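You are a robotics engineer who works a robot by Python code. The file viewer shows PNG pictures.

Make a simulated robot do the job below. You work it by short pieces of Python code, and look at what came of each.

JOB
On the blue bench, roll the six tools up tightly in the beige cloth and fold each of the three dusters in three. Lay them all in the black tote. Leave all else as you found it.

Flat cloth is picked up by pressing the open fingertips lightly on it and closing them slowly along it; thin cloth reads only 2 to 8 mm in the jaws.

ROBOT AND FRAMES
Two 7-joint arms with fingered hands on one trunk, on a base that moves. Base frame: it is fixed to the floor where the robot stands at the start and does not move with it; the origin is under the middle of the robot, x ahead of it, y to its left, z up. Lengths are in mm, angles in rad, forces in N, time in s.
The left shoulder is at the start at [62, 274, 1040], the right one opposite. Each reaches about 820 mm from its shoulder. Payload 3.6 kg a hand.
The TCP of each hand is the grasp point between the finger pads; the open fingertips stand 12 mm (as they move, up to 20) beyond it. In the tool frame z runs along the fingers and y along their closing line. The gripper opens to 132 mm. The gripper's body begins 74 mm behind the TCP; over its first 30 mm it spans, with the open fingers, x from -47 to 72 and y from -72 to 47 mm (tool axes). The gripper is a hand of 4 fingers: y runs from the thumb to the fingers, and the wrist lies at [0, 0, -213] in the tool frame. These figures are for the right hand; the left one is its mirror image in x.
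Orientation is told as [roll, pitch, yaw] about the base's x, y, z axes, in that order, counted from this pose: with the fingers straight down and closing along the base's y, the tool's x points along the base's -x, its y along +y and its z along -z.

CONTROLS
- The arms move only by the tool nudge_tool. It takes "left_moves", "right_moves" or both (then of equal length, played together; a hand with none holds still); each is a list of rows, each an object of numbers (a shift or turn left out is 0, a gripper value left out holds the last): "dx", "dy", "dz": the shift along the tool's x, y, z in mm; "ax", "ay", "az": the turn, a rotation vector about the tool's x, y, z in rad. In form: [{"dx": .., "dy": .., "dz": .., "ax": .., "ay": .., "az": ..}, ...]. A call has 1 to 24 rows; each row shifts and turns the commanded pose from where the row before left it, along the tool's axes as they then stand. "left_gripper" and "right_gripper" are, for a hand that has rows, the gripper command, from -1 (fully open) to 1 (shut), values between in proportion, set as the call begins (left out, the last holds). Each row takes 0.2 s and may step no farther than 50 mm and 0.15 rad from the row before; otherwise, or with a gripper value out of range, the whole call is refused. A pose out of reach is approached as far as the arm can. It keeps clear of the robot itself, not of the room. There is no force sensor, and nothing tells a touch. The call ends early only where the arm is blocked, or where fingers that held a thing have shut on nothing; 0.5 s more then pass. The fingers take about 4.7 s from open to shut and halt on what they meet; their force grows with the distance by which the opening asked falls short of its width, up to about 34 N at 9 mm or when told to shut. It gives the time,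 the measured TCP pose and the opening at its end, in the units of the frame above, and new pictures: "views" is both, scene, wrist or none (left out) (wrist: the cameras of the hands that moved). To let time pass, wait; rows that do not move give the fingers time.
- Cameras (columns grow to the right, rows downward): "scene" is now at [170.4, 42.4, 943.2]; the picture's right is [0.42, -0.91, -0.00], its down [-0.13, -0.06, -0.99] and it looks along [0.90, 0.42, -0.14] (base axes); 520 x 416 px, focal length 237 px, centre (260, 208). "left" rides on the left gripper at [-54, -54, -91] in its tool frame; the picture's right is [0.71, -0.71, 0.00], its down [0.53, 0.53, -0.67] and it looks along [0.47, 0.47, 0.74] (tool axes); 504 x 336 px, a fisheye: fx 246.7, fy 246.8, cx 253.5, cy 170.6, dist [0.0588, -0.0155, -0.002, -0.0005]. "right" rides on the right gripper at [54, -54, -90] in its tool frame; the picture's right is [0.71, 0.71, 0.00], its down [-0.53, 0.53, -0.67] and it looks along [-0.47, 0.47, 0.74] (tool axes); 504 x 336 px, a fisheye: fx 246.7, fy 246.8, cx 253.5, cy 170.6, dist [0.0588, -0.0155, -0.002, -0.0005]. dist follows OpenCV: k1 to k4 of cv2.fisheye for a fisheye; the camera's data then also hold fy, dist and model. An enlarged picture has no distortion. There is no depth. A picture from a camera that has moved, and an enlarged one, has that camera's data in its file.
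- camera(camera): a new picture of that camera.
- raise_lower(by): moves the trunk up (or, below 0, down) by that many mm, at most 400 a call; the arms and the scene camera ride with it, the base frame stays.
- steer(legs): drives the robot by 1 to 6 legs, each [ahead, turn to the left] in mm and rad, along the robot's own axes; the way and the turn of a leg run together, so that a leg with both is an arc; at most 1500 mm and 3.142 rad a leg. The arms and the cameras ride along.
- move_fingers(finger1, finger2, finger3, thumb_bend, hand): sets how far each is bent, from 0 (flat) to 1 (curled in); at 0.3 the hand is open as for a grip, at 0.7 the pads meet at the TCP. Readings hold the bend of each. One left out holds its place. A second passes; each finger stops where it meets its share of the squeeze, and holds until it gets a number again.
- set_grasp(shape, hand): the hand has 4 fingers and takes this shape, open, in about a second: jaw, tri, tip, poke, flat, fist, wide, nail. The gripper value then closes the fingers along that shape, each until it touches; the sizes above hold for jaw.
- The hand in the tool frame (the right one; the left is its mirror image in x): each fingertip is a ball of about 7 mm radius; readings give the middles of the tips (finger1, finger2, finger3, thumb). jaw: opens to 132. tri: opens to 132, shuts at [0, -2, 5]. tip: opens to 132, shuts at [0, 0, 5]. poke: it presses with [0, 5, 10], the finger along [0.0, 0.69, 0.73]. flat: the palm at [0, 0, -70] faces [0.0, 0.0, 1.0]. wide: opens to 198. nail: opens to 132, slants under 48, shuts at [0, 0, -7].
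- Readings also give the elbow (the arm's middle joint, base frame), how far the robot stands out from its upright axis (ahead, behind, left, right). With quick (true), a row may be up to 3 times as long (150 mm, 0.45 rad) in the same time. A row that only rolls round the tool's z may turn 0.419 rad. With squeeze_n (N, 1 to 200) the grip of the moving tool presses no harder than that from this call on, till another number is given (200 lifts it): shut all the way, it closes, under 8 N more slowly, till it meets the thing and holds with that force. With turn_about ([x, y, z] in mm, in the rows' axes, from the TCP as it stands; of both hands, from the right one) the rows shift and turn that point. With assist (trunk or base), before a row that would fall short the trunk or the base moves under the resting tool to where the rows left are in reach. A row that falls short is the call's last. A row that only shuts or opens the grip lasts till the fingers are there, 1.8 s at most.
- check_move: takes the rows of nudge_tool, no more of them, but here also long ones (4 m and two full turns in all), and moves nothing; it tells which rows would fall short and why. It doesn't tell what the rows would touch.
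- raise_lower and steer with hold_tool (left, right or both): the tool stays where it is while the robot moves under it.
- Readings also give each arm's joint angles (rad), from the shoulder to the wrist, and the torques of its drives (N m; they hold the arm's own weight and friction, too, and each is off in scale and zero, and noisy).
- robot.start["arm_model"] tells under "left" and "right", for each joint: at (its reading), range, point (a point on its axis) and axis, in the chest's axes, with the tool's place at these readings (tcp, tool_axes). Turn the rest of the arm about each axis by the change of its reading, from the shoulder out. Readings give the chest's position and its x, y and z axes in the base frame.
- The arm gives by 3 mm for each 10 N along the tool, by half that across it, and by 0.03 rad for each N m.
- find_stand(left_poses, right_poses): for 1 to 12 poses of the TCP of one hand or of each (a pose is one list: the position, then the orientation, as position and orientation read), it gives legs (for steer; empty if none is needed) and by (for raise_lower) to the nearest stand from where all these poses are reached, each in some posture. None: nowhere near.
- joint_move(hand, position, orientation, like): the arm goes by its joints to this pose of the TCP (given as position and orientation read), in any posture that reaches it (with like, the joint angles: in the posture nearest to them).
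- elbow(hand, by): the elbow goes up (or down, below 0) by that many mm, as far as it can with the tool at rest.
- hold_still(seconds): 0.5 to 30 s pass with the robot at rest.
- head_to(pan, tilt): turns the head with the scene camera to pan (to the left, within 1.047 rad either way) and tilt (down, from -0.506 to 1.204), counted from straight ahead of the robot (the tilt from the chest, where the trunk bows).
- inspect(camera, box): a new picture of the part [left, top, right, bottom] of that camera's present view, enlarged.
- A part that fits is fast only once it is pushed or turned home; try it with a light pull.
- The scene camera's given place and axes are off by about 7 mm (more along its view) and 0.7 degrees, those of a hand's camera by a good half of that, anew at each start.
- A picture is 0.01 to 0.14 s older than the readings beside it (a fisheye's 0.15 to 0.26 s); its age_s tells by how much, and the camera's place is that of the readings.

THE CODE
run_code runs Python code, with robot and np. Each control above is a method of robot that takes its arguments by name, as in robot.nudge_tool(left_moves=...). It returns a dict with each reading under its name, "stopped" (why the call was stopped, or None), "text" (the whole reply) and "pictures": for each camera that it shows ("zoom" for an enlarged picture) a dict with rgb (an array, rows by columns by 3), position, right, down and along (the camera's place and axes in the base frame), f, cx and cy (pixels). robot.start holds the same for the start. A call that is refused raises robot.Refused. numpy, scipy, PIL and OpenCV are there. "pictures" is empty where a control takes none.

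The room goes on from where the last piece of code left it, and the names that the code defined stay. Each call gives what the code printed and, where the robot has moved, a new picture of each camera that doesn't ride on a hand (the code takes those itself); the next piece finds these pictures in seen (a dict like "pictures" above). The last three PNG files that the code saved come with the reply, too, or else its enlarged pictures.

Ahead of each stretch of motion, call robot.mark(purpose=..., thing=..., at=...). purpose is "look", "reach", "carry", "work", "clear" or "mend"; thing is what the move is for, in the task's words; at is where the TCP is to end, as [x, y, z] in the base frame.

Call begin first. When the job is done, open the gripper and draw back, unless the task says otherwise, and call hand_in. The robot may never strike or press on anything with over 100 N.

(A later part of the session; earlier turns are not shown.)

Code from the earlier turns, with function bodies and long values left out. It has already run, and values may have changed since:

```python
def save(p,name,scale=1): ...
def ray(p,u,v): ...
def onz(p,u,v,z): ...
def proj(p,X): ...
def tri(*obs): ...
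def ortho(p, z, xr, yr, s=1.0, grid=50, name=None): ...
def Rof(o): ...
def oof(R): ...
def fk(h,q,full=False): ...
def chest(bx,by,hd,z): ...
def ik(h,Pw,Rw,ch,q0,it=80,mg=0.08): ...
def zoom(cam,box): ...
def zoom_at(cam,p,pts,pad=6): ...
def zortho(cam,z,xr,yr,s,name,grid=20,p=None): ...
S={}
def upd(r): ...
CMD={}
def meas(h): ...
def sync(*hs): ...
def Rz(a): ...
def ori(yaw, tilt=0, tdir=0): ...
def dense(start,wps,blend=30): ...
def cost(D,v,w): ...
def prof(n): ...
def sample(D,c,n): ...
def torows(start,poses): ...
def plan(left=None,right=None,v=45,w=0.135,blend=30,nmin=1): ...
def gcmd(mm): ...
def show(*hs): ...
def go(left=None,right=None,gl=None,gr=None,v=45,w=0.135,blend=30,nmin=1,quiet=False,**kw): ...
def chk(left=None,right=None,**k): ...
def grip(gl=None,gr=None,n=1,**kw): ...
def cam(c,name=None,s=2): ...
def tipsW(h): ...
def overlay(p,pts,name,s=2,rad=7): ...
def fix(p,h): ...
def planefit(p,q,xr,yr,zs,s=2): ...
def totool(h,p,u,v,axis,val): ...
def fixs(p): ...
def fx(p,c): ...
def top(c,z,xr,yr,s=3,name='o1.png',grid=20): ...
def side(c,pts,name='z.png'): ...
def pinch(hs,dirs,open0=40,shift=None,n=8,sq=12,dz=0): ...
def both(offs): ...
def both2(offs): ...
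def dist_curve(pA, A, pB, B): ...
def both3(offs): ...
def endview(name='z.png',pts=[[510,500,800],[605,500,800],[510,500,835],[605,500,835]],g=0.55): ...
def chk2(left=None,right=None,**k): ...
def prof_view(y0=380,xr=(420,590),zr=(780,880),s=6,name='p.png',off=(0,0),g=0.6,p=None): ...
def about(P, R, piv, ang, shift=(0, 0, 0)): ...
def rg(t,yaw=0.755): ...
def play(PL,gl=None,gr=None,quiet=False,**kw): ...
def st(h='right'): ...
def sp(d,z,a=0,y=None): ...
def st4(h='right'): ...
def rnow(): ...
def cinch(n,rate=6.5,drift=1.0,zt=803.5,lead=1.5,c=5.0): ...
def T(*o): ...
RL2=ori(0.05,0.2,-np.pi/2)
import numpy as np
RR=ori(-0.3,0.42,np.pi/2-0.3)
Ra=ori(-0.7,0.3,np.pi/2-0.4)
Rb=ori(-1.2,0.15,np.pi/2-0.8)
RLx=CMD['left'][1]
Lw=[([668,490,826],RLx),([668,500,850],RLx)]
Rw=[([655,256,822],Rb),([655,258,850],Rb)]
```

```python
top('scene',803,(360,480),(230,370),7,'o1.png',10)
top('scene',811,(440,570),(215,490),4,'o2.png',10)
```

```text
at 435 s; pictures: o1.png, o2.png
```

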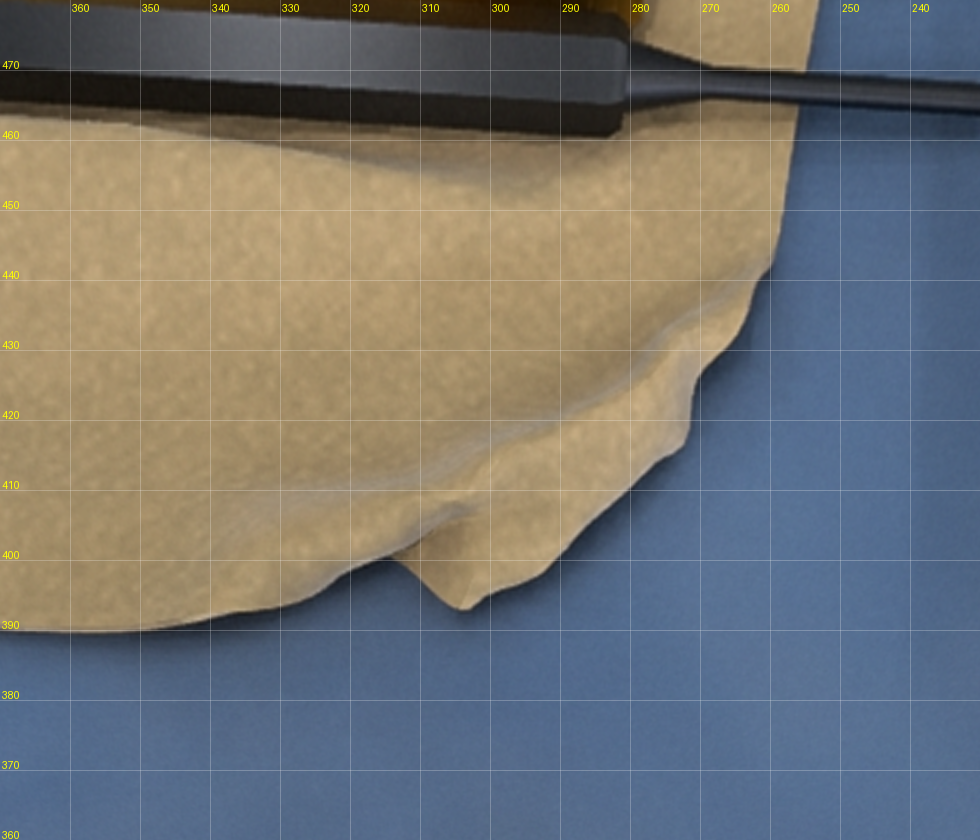

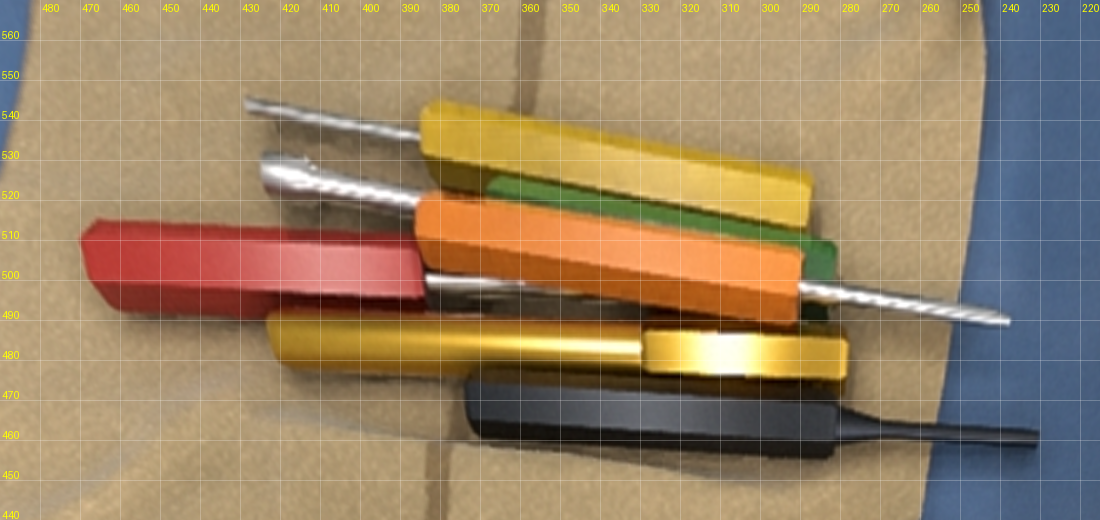

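```python
RY=ori(1.45)
path=[([625,275,880],ori(-0.4)),([560,310,880],ori(0.7)),([501,326,852],RY)]
print(chk2(None,path+[([501,326,826],RY),([520,410,835],RY),([455,330,810],RY)]))
robot.mark(purpose="reach", thing="orange tool", at=[501,326,826])
go(right=path,gr=27,v=45,w=0.15)
upd(robot.move_fingers(finger1=0,finger3=0,hand='right'))
print(S['right_bend']); print(tipsW('right'))
pr=cam('right','r.png')
p=cam('scene','s.png')
```

```text
every row is in reach
right [500.7 325.6 852.2] err [-0.3 -0.4  0.2] ori [0.002, 0.004, 1.449] w 27.2 q [ 1.4   0.36 -1.61  1.64  1.38 -1.24 -1.27]
[0.0, 0.62, 0.08, 0.62]
[[488.467 228.717 864.491]
 [481.091 326.813 847.844]
 [511.522 418.911 860.326]
 [520.485 322.715 847.262]]
at 441 s; pictures: scene, r.png, s.png
```

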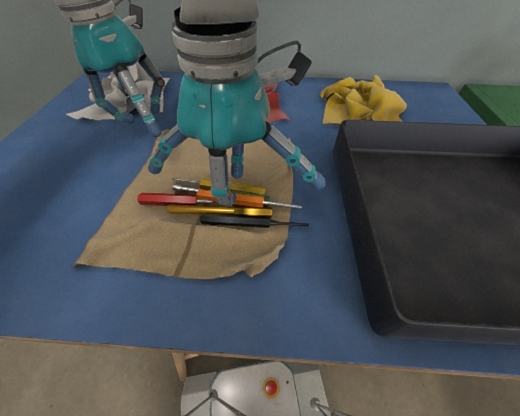

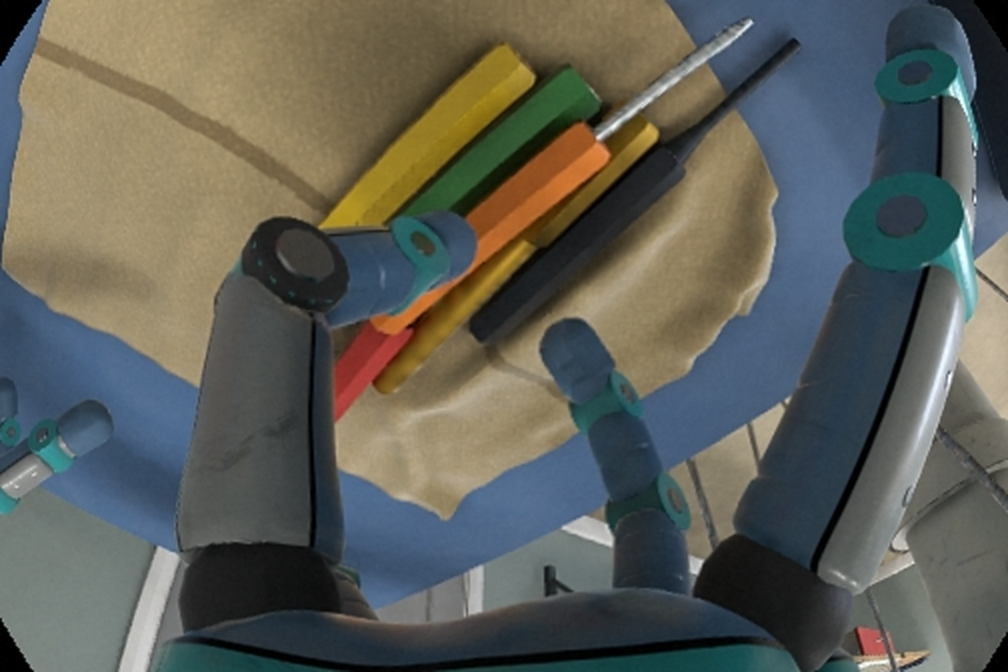

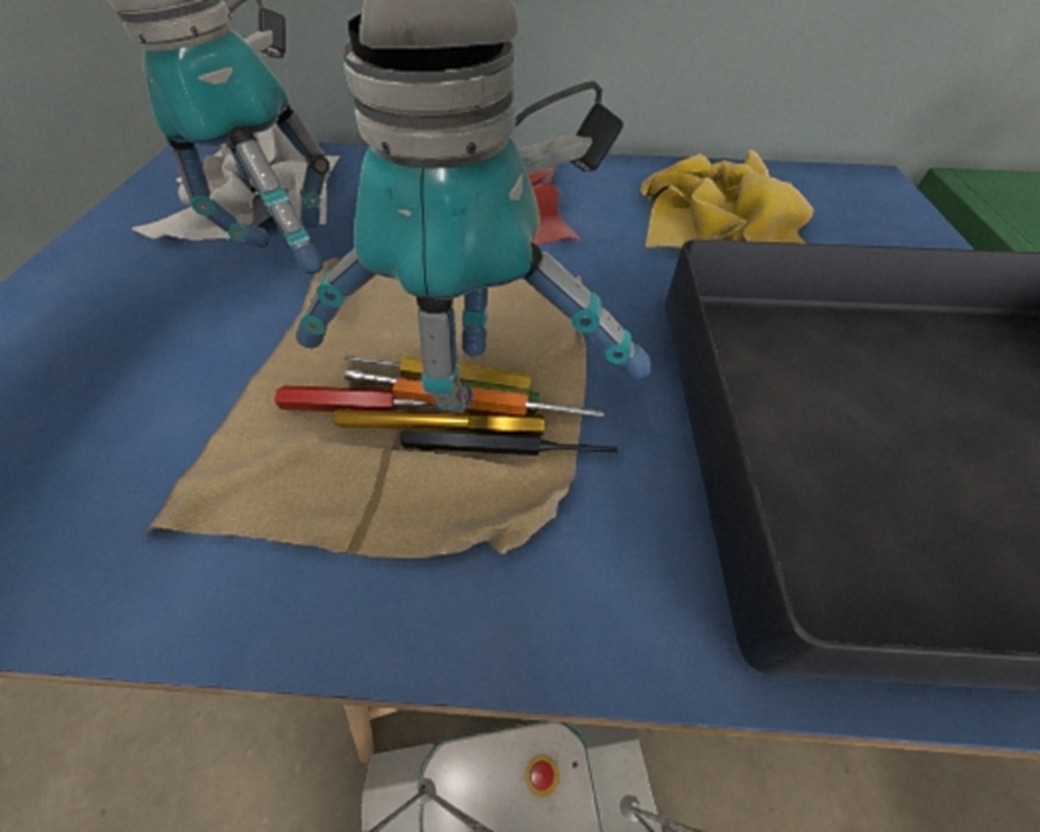

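```python
prf=fix(pr,'right')
for nm,a,b in [('orange tip',(603,413),(750,20)),('orange junction',(528,405),(597,139)),('black tip',(617,450),(797,43)),('black L',(402,440),(478,335)),('gold L',(334,421),(380,388)),('gold R',(543,426),(650,122)),('yel R',(531,382),(520,60)),('green R',(539,397),(586,84))]:
    print(nm, tri((p,a[0]/2,a[1]/2),(prf,b[0]/2,b[1]/2)), tri((p,a[0]/2,a[1]/2),(pr,b[0]/2,b[1]/2))[0])
o=ortho(prf,817,(440,570),(215,490),4,10,'o1.png')
o=ortho(prf,806,(440,570),(215,490),4,10,'o2.png')
```

```text
orange tip (array([493.3, 236.3, 811. ]), [0.0, 0.0]) [493.3 235.  811.3]
orange junction (array([500.7, 289.4, 810.6]), [0.6, 0.6]) [500.4 287.7 810.4]
black tip (array([471.6, 226.2, 797.2]), [0.7, 0.7]) [471.8 225.  797.4]
black L (array([478.5, 377.6, 798.2]), [0.3, 0.3]) [478.  376.1 797.2]
gold L (array([495. , 429.7, 798.2]), [0.3, 0.3]) [494.5 428.5 797. ]
gold R (array([489. , 277.4, 801.1]), [0.6, 0.6]) [488.9 275.8 801.1]
yel R (array([530. , 286.7, 802.6]), [0.4, 0.4]) [529.5 285.  802.7]
green R (array([512.3, 280.6, 805.6]), [0.0, 0.0]) [512.  279.  805.7]
at 441 s; pictures: o1.png, o2.png
```

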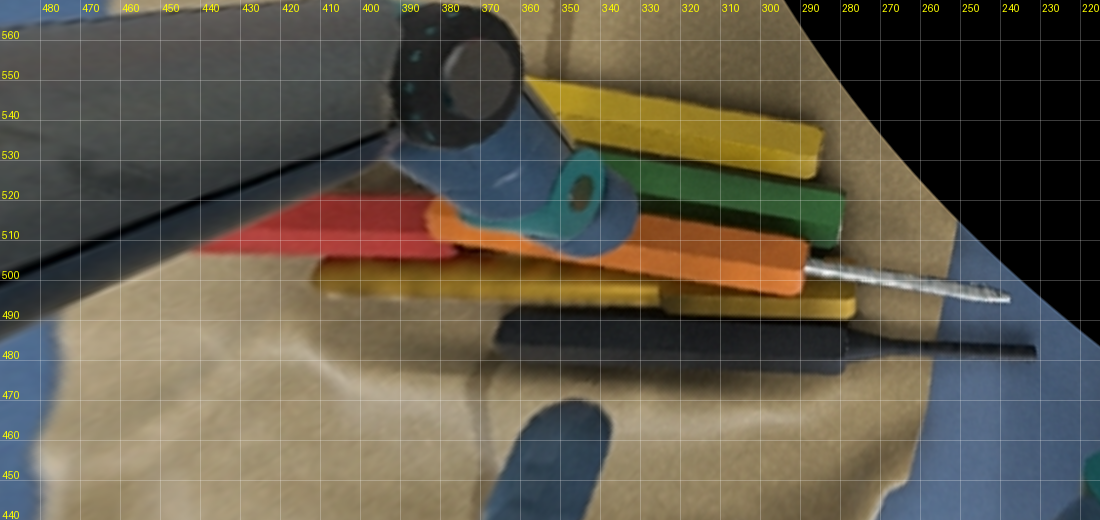

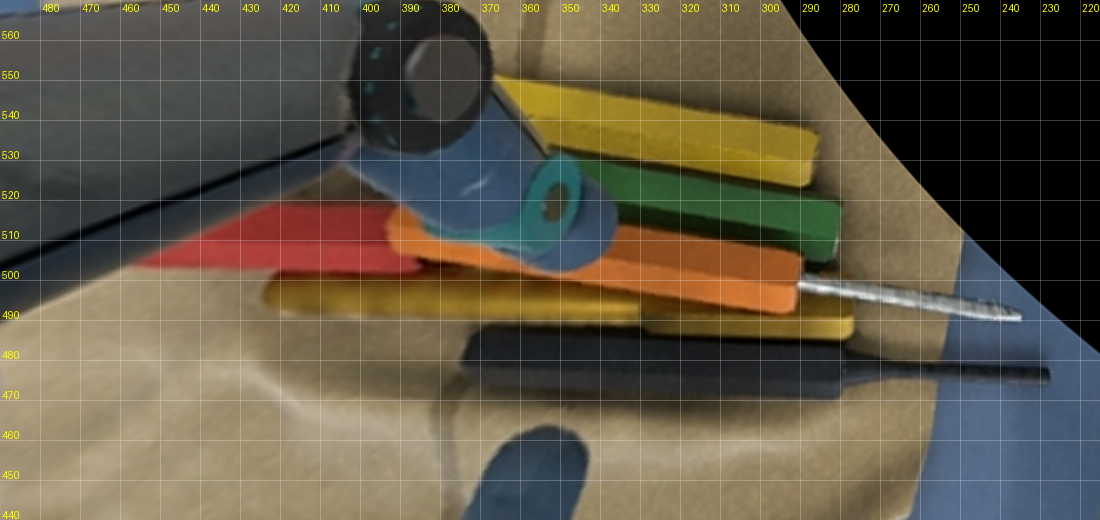

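```python
go(right=[([508,328,840],RY),([508,328,825.5],RY)],v=15,blend=8)
pr=cam('right','r0.png')
upd(robot.move_fingers(finger2=0.72,thumb_bend=0.72,hand='right'))
print(S['right_bend'],S['text'][:600]); print(tipsW('right'))
pr=cam('right','r.png')
```

```text
right [508.2 327.6 825.4] err [ 0.2 -0.4 -0.1] ori [0.0, 0.004, 1.449] w 86.8 q [ 1.36  0.33 -1.63  1.56  1.35 -1.21 -1.31]
Traceback (most recent call last):
  File "code170", line 4, in <module>
    print(S['right_bend'],S['text'][:600]); print(tipsW('right'))
                          ~^^^^^^^^
KeyError: 'text'
at 443 s; pictures: scene, r0.png
```

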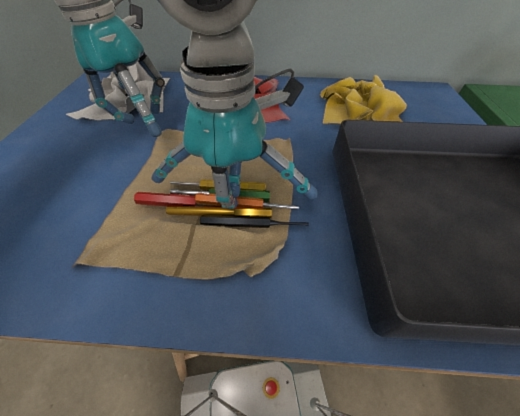

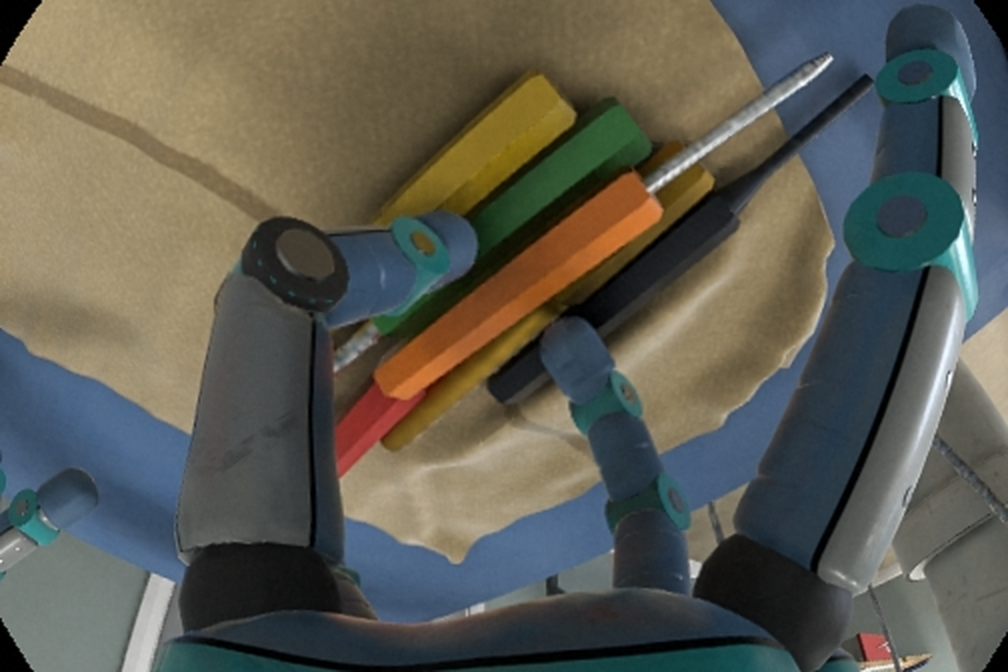

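```python
print(S['right_bend']); print(tipsW('right'))
pr=cam('right','r.png')
p=cam('scene','s.png')
```

```text
[0.0, 0.64, 0.01, 0.71]
[[495.943 230.82  838.091]
 [494.253 329.806 817.898]
 [520.282 425.604 837.306]
 [510.73  326.167 823.605]]
at 444 s; pictures: r.png, s.png
```

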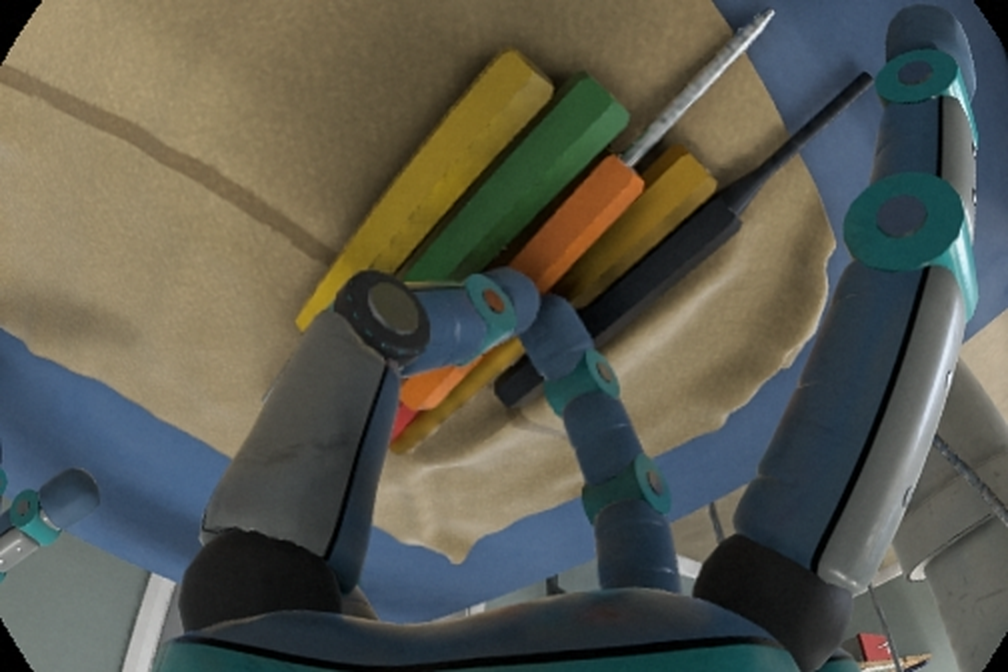

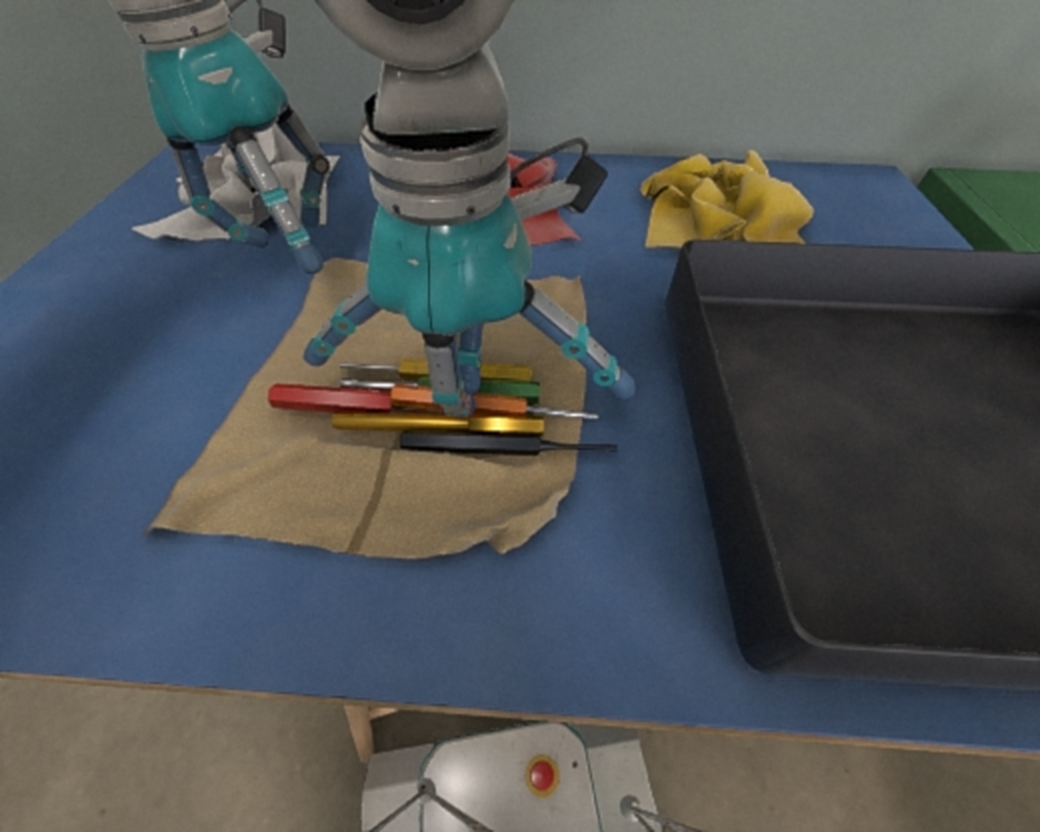

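```python
pr2=fix(pr,'right')
for nm,a,b in [('orange tip',(750,20),(828,57)),('orange junction',(597,139),(648,190)),('black tip',(797,43),(868,78)),('black L',(478,335),(497,396)),('gold L',(380,388),(391,446)),('gold R',(650,122),(700,160)),('orange L',(384,330),(392,398))]:
    print(nm, tri((prf,a[0]/2,a[1]/2),(pr2,b[0]/2,b[1]/2)))
print(proj(pr2,tipsW('right')[1])*2,proj(pr2,tipsW('right')[3])*2)
side('scene',[[450,420,800],[450,260,800],[560,420,840],[560,260,840]],'z3.png')
r=robot.inspect(camera='right',box=[180,50,350,220]); zr=r['pictures']['zoom']; save(zr,'z2.png',2)
```

```text
orange tip (array([496.5, 238.3, 818.7]), [0.1, 0.1])
orange junction (array([503.6, 288.4, 818.7]), [0.3, 0.3])
black tip (array([476. , 227.7, 805.4]), [0.4, 0.4])
black L (array([485.1, 367.8, 812.1]), [0.0, 0.0])
gold L (array([500.1, 413.2, 813.3]), [0.6, 0.6])
gold R (array([486.1, 276.5, 794. ]), [0.6, 0.6])
orange L (array([517.2, 374.6, 825.9]), [0.2, 0.2])
[556.204 321.766] [516.505 294.975]
at 444 s; pictures: z3.png, z2.png
```

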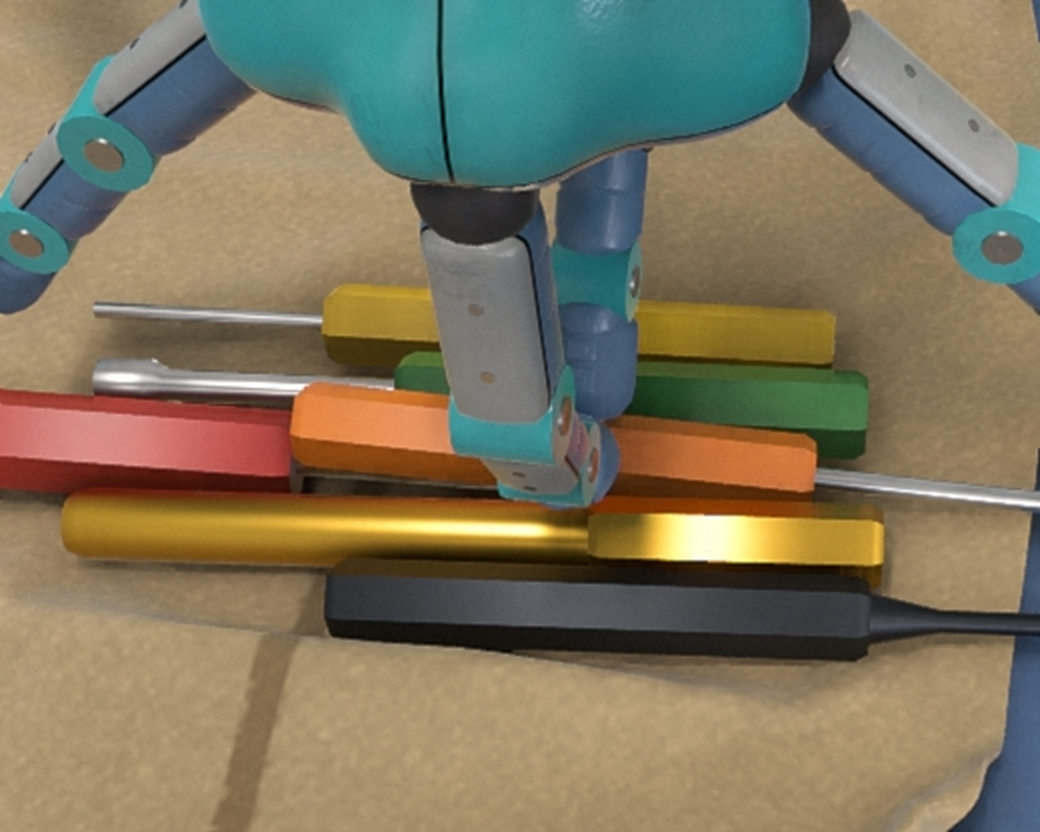

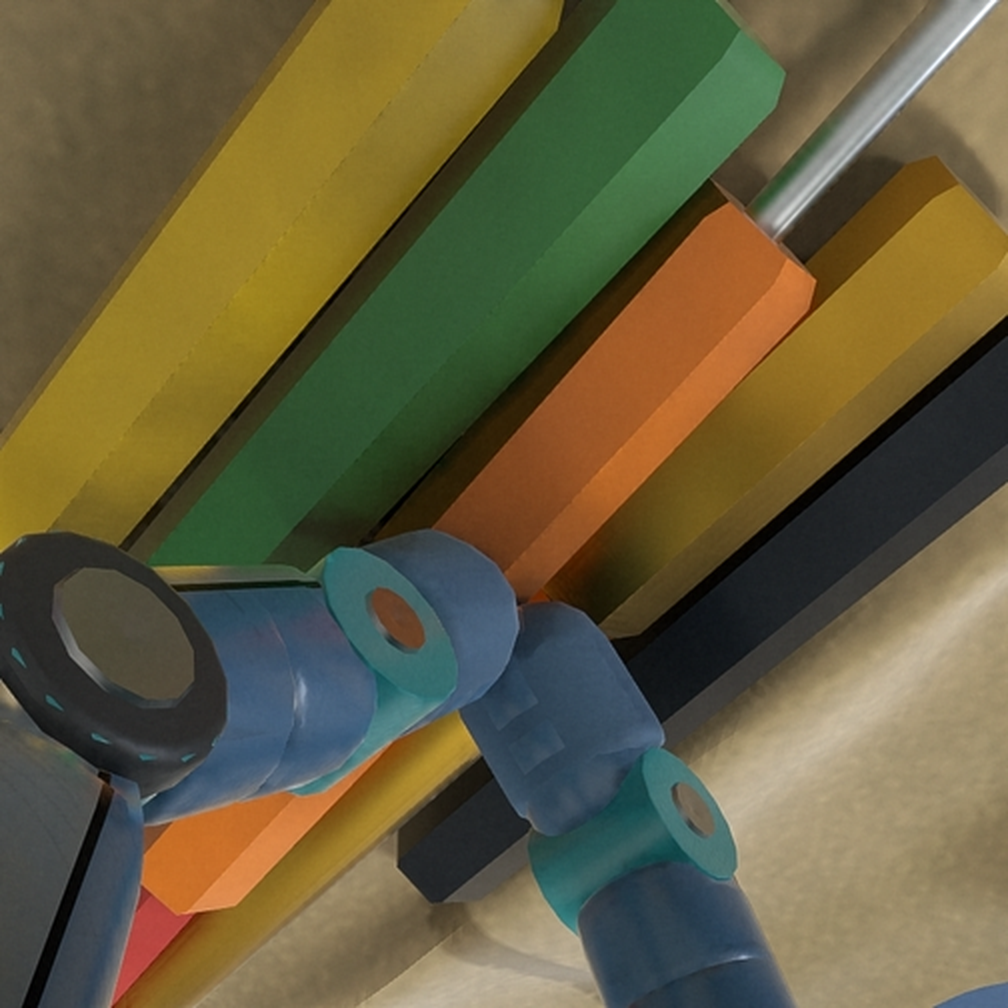

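```python
robot.mark(purpose="mend", thing="black tool", at=[477,250,812])
upd(robot.move_fingers(finger2=0.62,thumb_bend=0.62,hand='right'))
go(right=[([508,328,850],RY)],v=20)
upd(robot.set_grasp(shape='jaw',hand='right'))
RD=ori(0.745)
print(chk2(None,[([490,290,865],RD),([477,250,840],RD),([477,250,810],RD)]))
go(right=[([492,290,866],ori(1.0))],gr=30,v=10,w=0.05,nmin=10)
print(tipsW('right'))
pr=cam('right','r.png')
p=cam('scene','s.png')
```

```text
right [508.7 327.8 850.1] err [ 0.7 -0.2  0.1] ori [0.0, 0.003, 1.445] w 86.8 q [ 1.39  0.35 -1.6   1.61  1.38 -1.24 -1.3 ]
every row is in reach
right [491.4 289.3 866. ] err [-0.6 -0.7  0. ] ori [0.004, -0.002, 1.004] w 29.8 q [ 1.36  0.48 -1.57  1.82  1.34 -1.28 -0.78]
[[482.606 273.098 861.158]
 [475.859 299.557 861.575]
 [502.71  306.176 861.239]
 [508.606 278.006 860.717]]
at 449 s; pictures: scene, r.png, s.png
```

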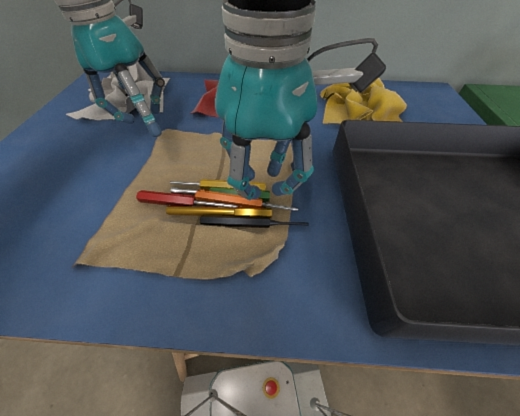

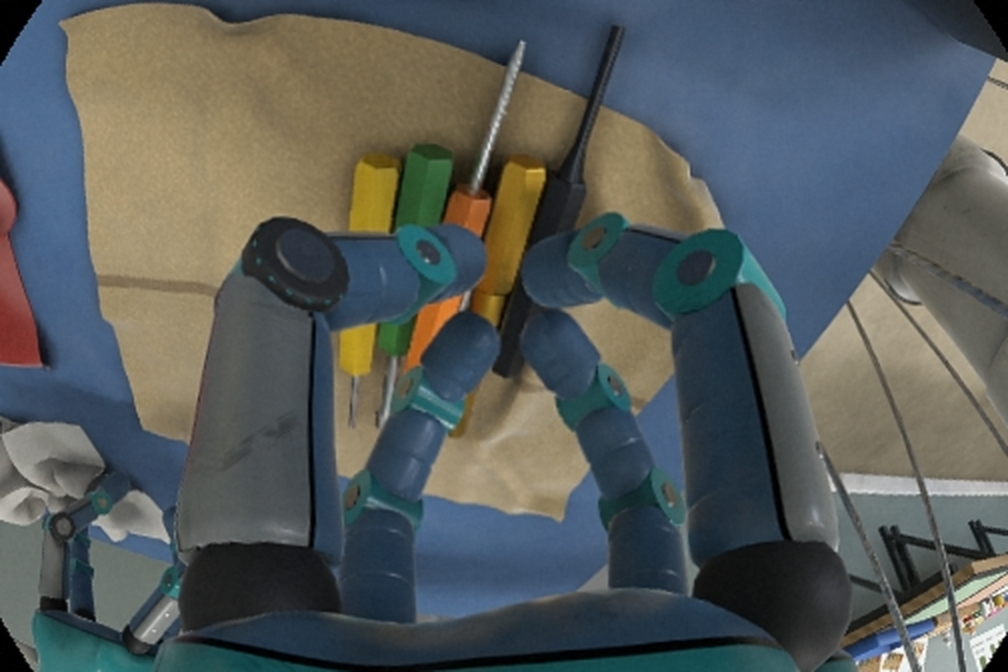

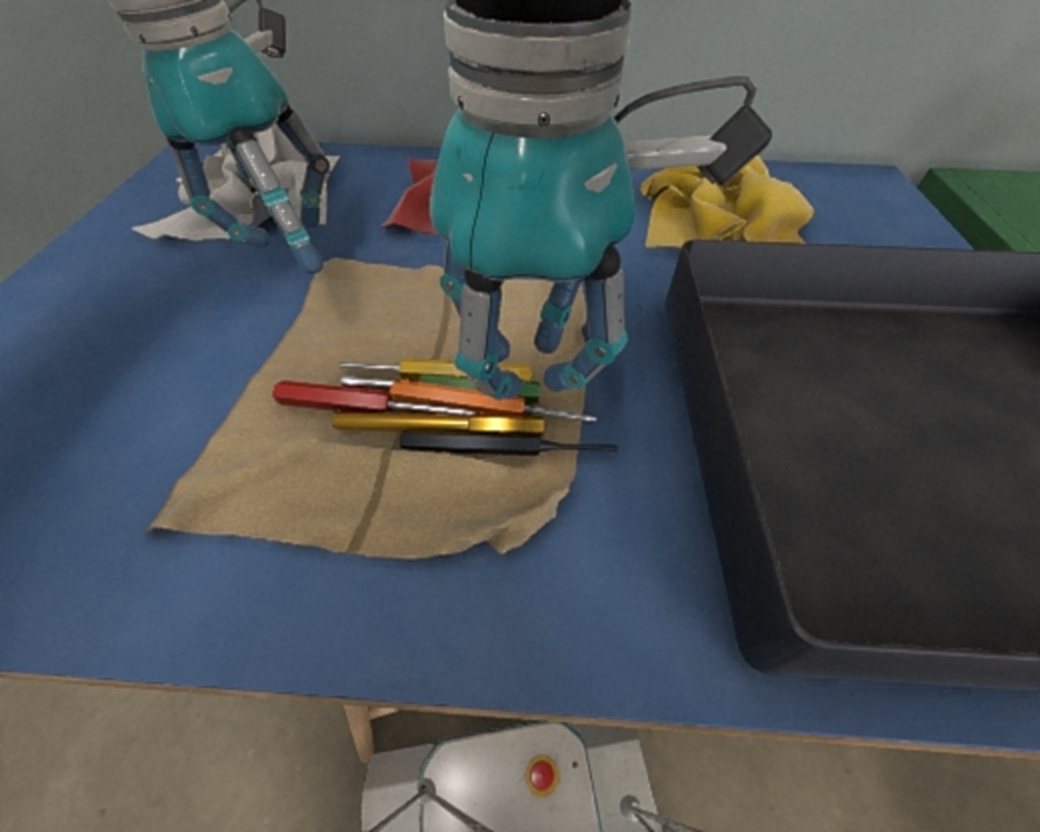

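```python
prf=fix(pr,'right')
for nm,a,b in [('orange tip',(595,419),(521,43)),('orange junction',(525,407),(476,193)),('black tip',(616,448),(618,27)),('black junction',(541,445),(571,182)),('gold R',(543,426),(523,160)),('yel tip',(341,366),(354,426))]:
    print(nm, tri((p,a[0]/2,a[1]/2),(prf,b[0]/2,b[1]/2)), onz(prf,b[0]/2,b[1]/2,805.5))
o=ortho(prf,806,(440,570),(215,490),4,10,'o2.png')
side('scene',[[450,480,800],[450,220,800],[560,480,830],[560,220,830]],'z3.png')
```

```text
orange tip (array([500.5, 239.8, 795.3]), [0.6, 0.6]) [501.29  239.079 805.5  ]
orange junction (array([504.5, 291. , 803.7]), [0.2, 0.2]) [504.715 290.363 805.5  ]
black tip (array([473.3, 227.5, 797.1]), [0.2, 0.2]) [475.236 227.147 805.5  ]
black junction (array([473.4, 280.5, 800.8]), [0.8, 0.8]) [474.759 279.406 805.5  ]
gold R (array([491.2, 278. , 798.4]), [0.2, 0.2]) [492.092 275.476 805.5  ]
yel tip (array([545.9, 435.1, 801.2]), [1.0, 1.0]) [544.295 427.745 805.5  ]
at 449 s; pictures: o2.png, z3.png
```

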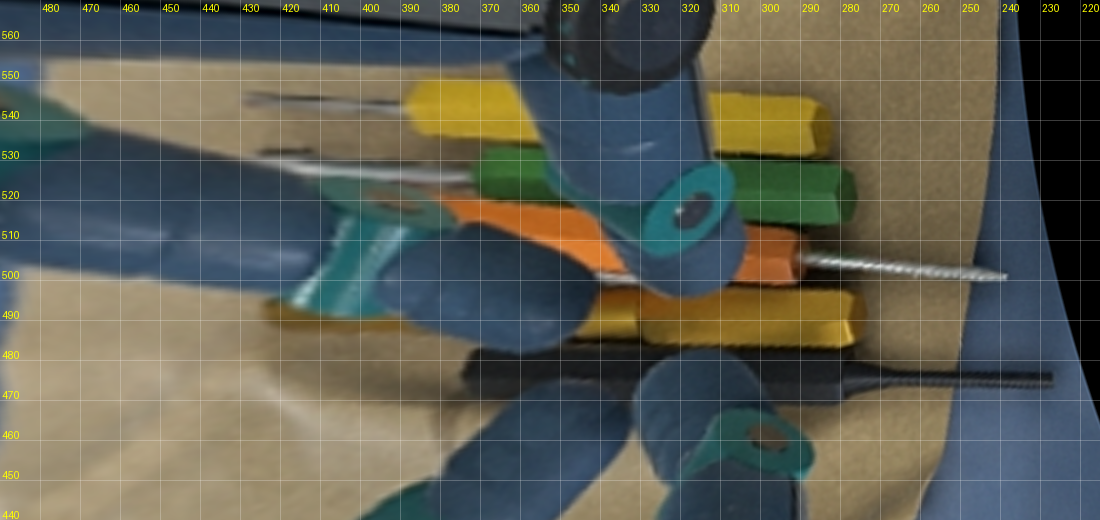

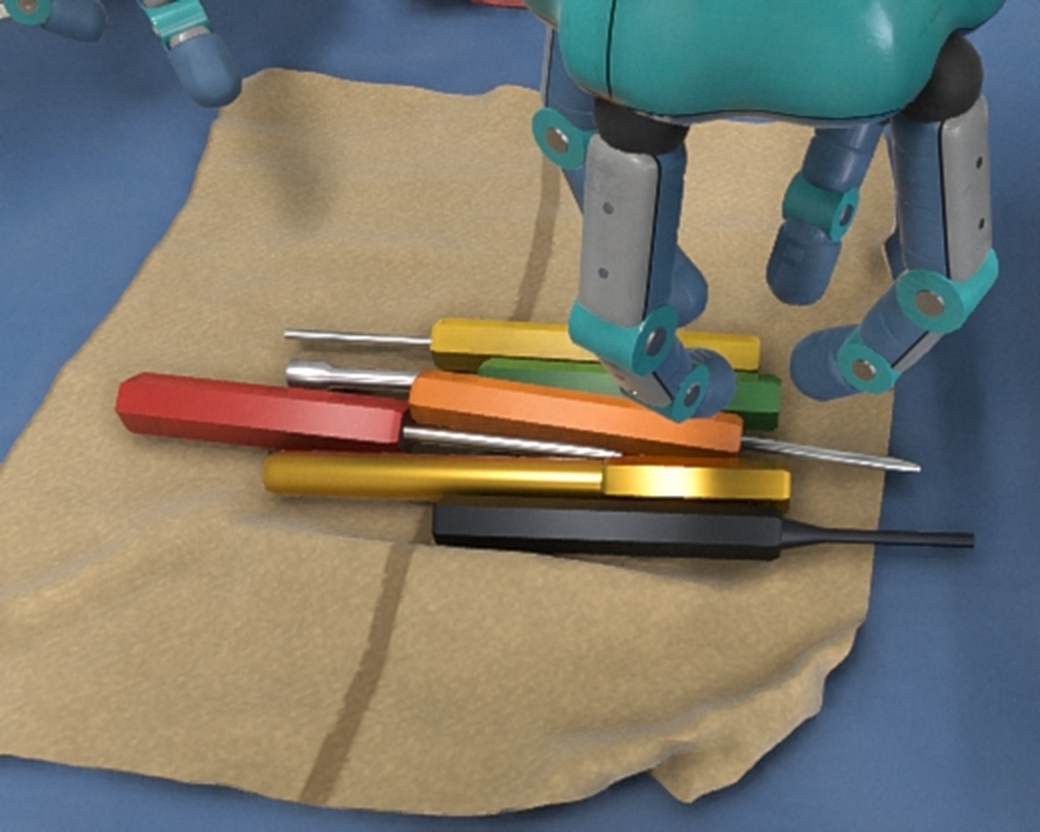

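```python
RD=ori(0.77)
robot.mark(purpose="reach", thing="black tool", at=[475,246,810])
go(right=[([476,250,838],RD),([475,246,822],RD)],gr=22,v=25,blend=10)
print(tipsW('right'))
pr=cam('right','r.png')
p=cam('scene','s.png')
```

```text
right [475.  245.8 821.9] err [ 0.  -0.2 -0.1] ori [-0.002, 0.002, 0.773] w 20.6 q [ 1.26  0.56 -1.64  1.9   1.19 -1.23 -0.52]
[[462.342 234.416 816.933]
 [462.2   257.189 817.268]
 [486.952 257.307 817.267]
 [486.445 233.483 817.734]]
at 451 s; pictures: scene, r.png, s.png
```

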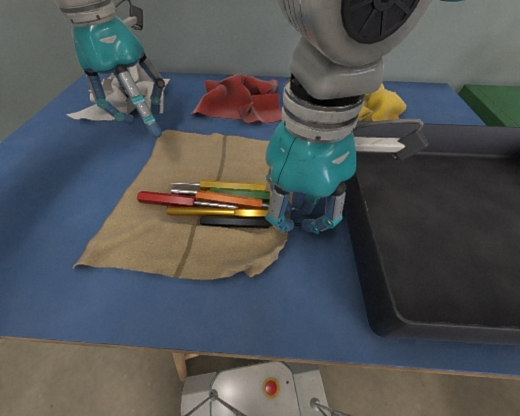

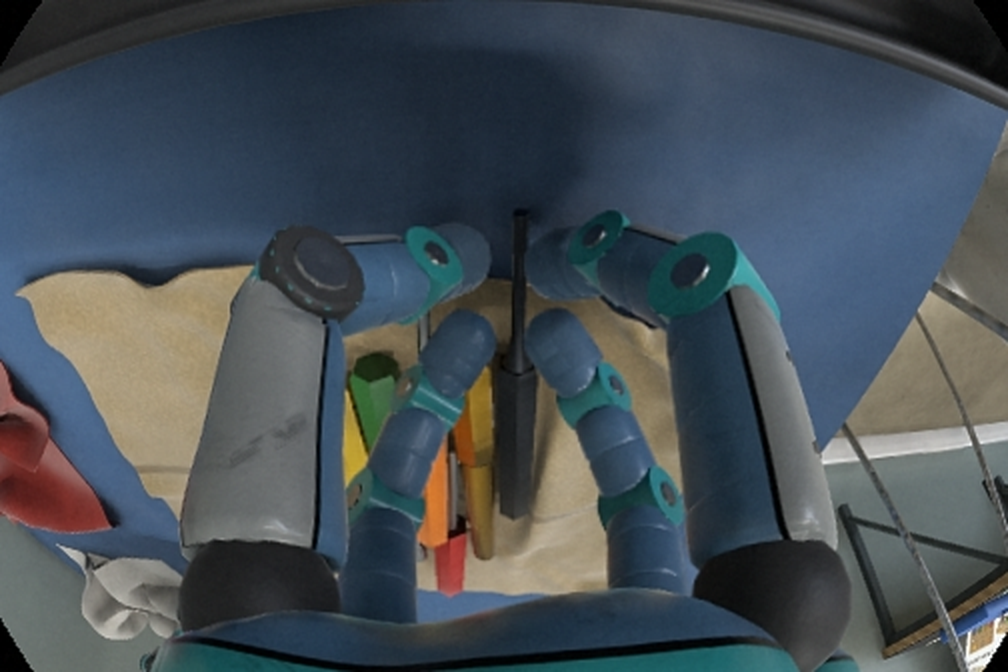

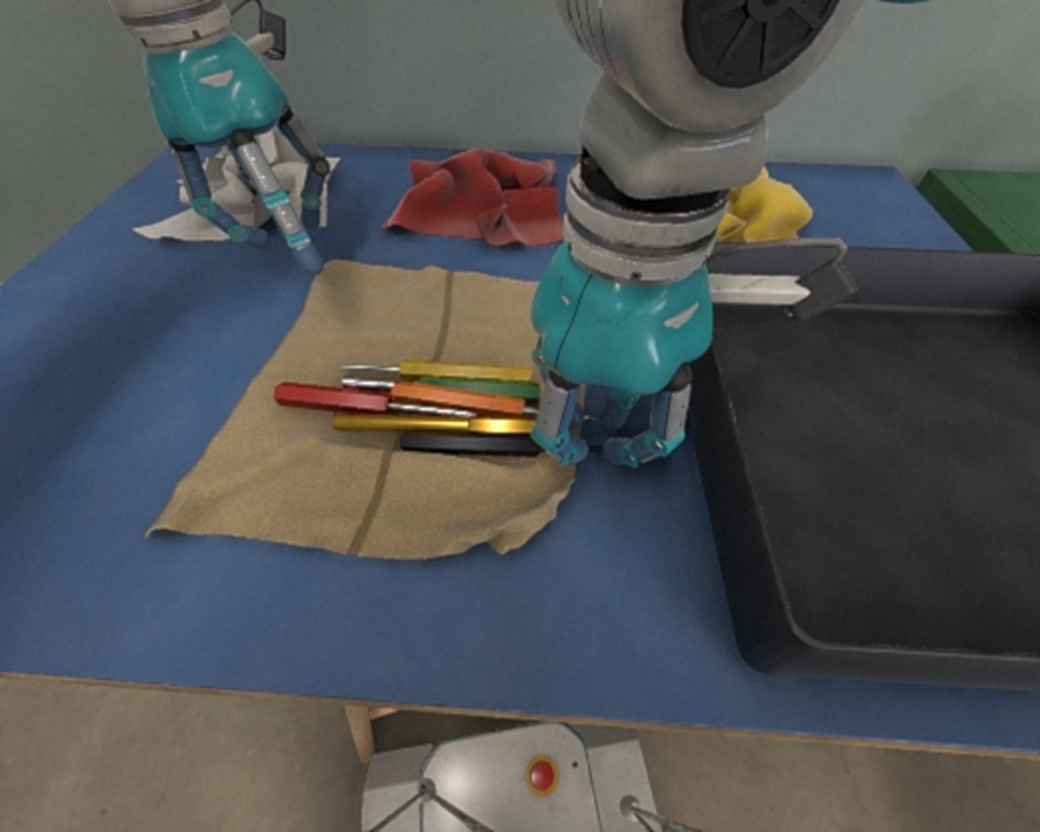

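```python
go(right=[([473,247,817],RD),([473,247,809.5],RD)],gr=25,v=5,blend=3)
pr=cam('right','r0.png')
grip(gr=0,n=4,squeeze_n=20)
print(tipsW('right'),S['right_bend'])
go(right=[([473,249,824],RD)],v=6)
pr=cam('right','r.png')
p=cam('scene','s.png')
```

```text
right [473.2 246.6 810.3] err [ 0.2 -0.4  0.8] ori [-0.002, 0.002, 0.773] w 24.8 q [ 1.24  0.55 -1.66  1.88  1.17 -1.22 -0.52]
right [473.4 246.9 810.9] err [ 0.4 -0.1  1.4] ori [0.0, -0.002, 0.773] w 5.2 q [ 1.24  0.55 -1.65  1.88  1.17 -1.22 -0.52]
[[469.112 242.857 806.988]
 [467.046 252.995 807.099]
 [479.839 252.483 806.917]
 [477.396 243.534 806.101]] [0.71, 0.7, 0.7, 0.68]
right [473.5 248.4 823.8] err [ 0.5 -0.6 -0.2] ori [-0.003, 0.003, 0.773] w 5.0 q [ 1.26  0.55 -1.64  1.9   1.2  -1.24 -0.51]
at 455 s; pictures: scene, r0.png, r.png, s.png
```

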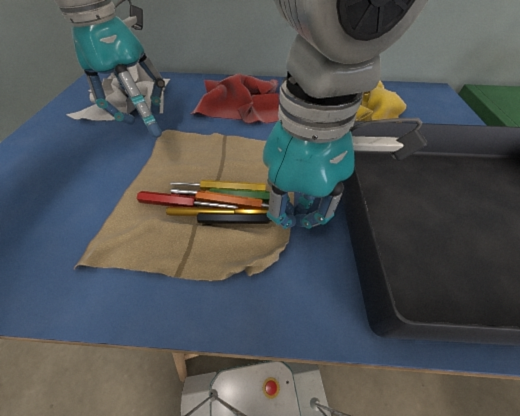

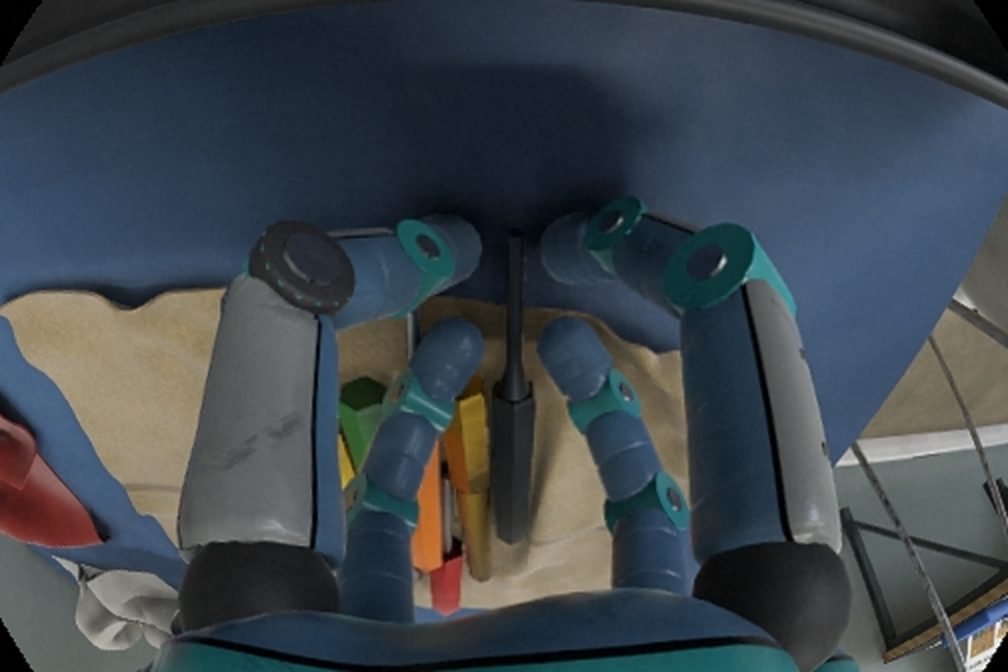

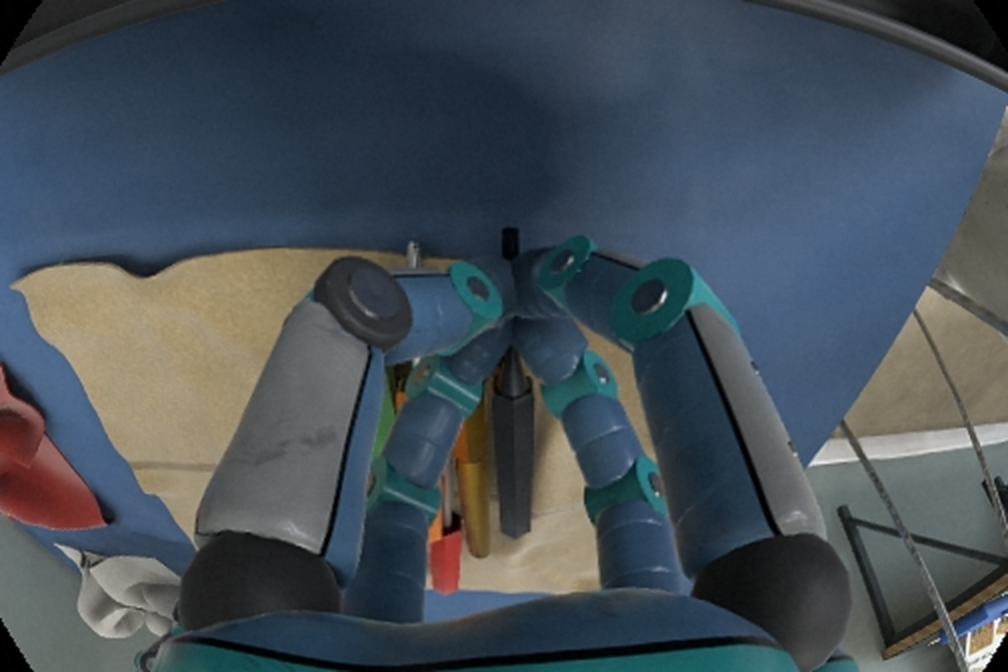

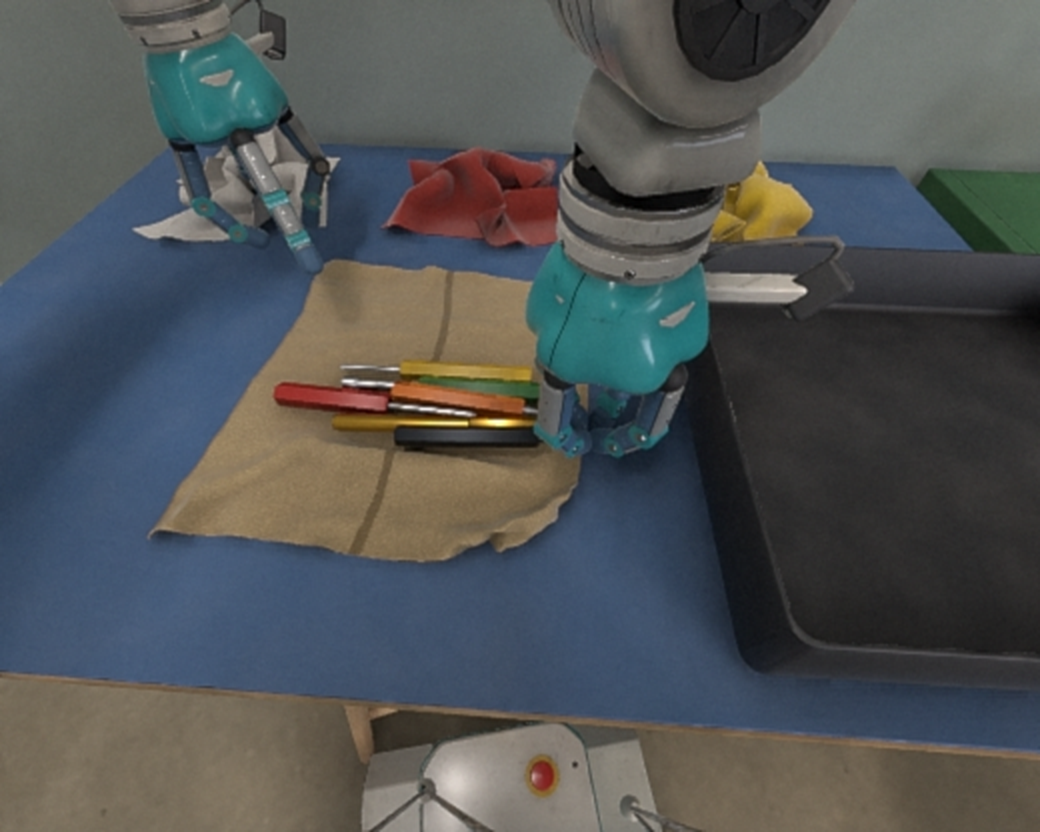

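```python
robot.mark(purpose="carry", thing="black tool", at=[474,331,825])
Rp=ori(0.75,0.08,-np.pi/2)
go(right=[([473,275,834],RD),([473,325,834],ori(0.76,0.03,-np.pi/2)),([474,331,825],Rp)],v=22,blend=10)
pr=cam('right','r.png')
side('scene',[[450,480,800],[450,260,800],[560,480,830],[560,260,830]],'z3.png')
```

```text
right [474.4 330.5 824.5] err [ 0.4 -0.5 -0.5] ori [-0.058, 0.059, 0.752] w 5.0 q [ 1.32  0.26 -1.59  1.58  1.31 -1.35 -0.53]
at 457 s; pictures: scene, r.png, z3.png
```

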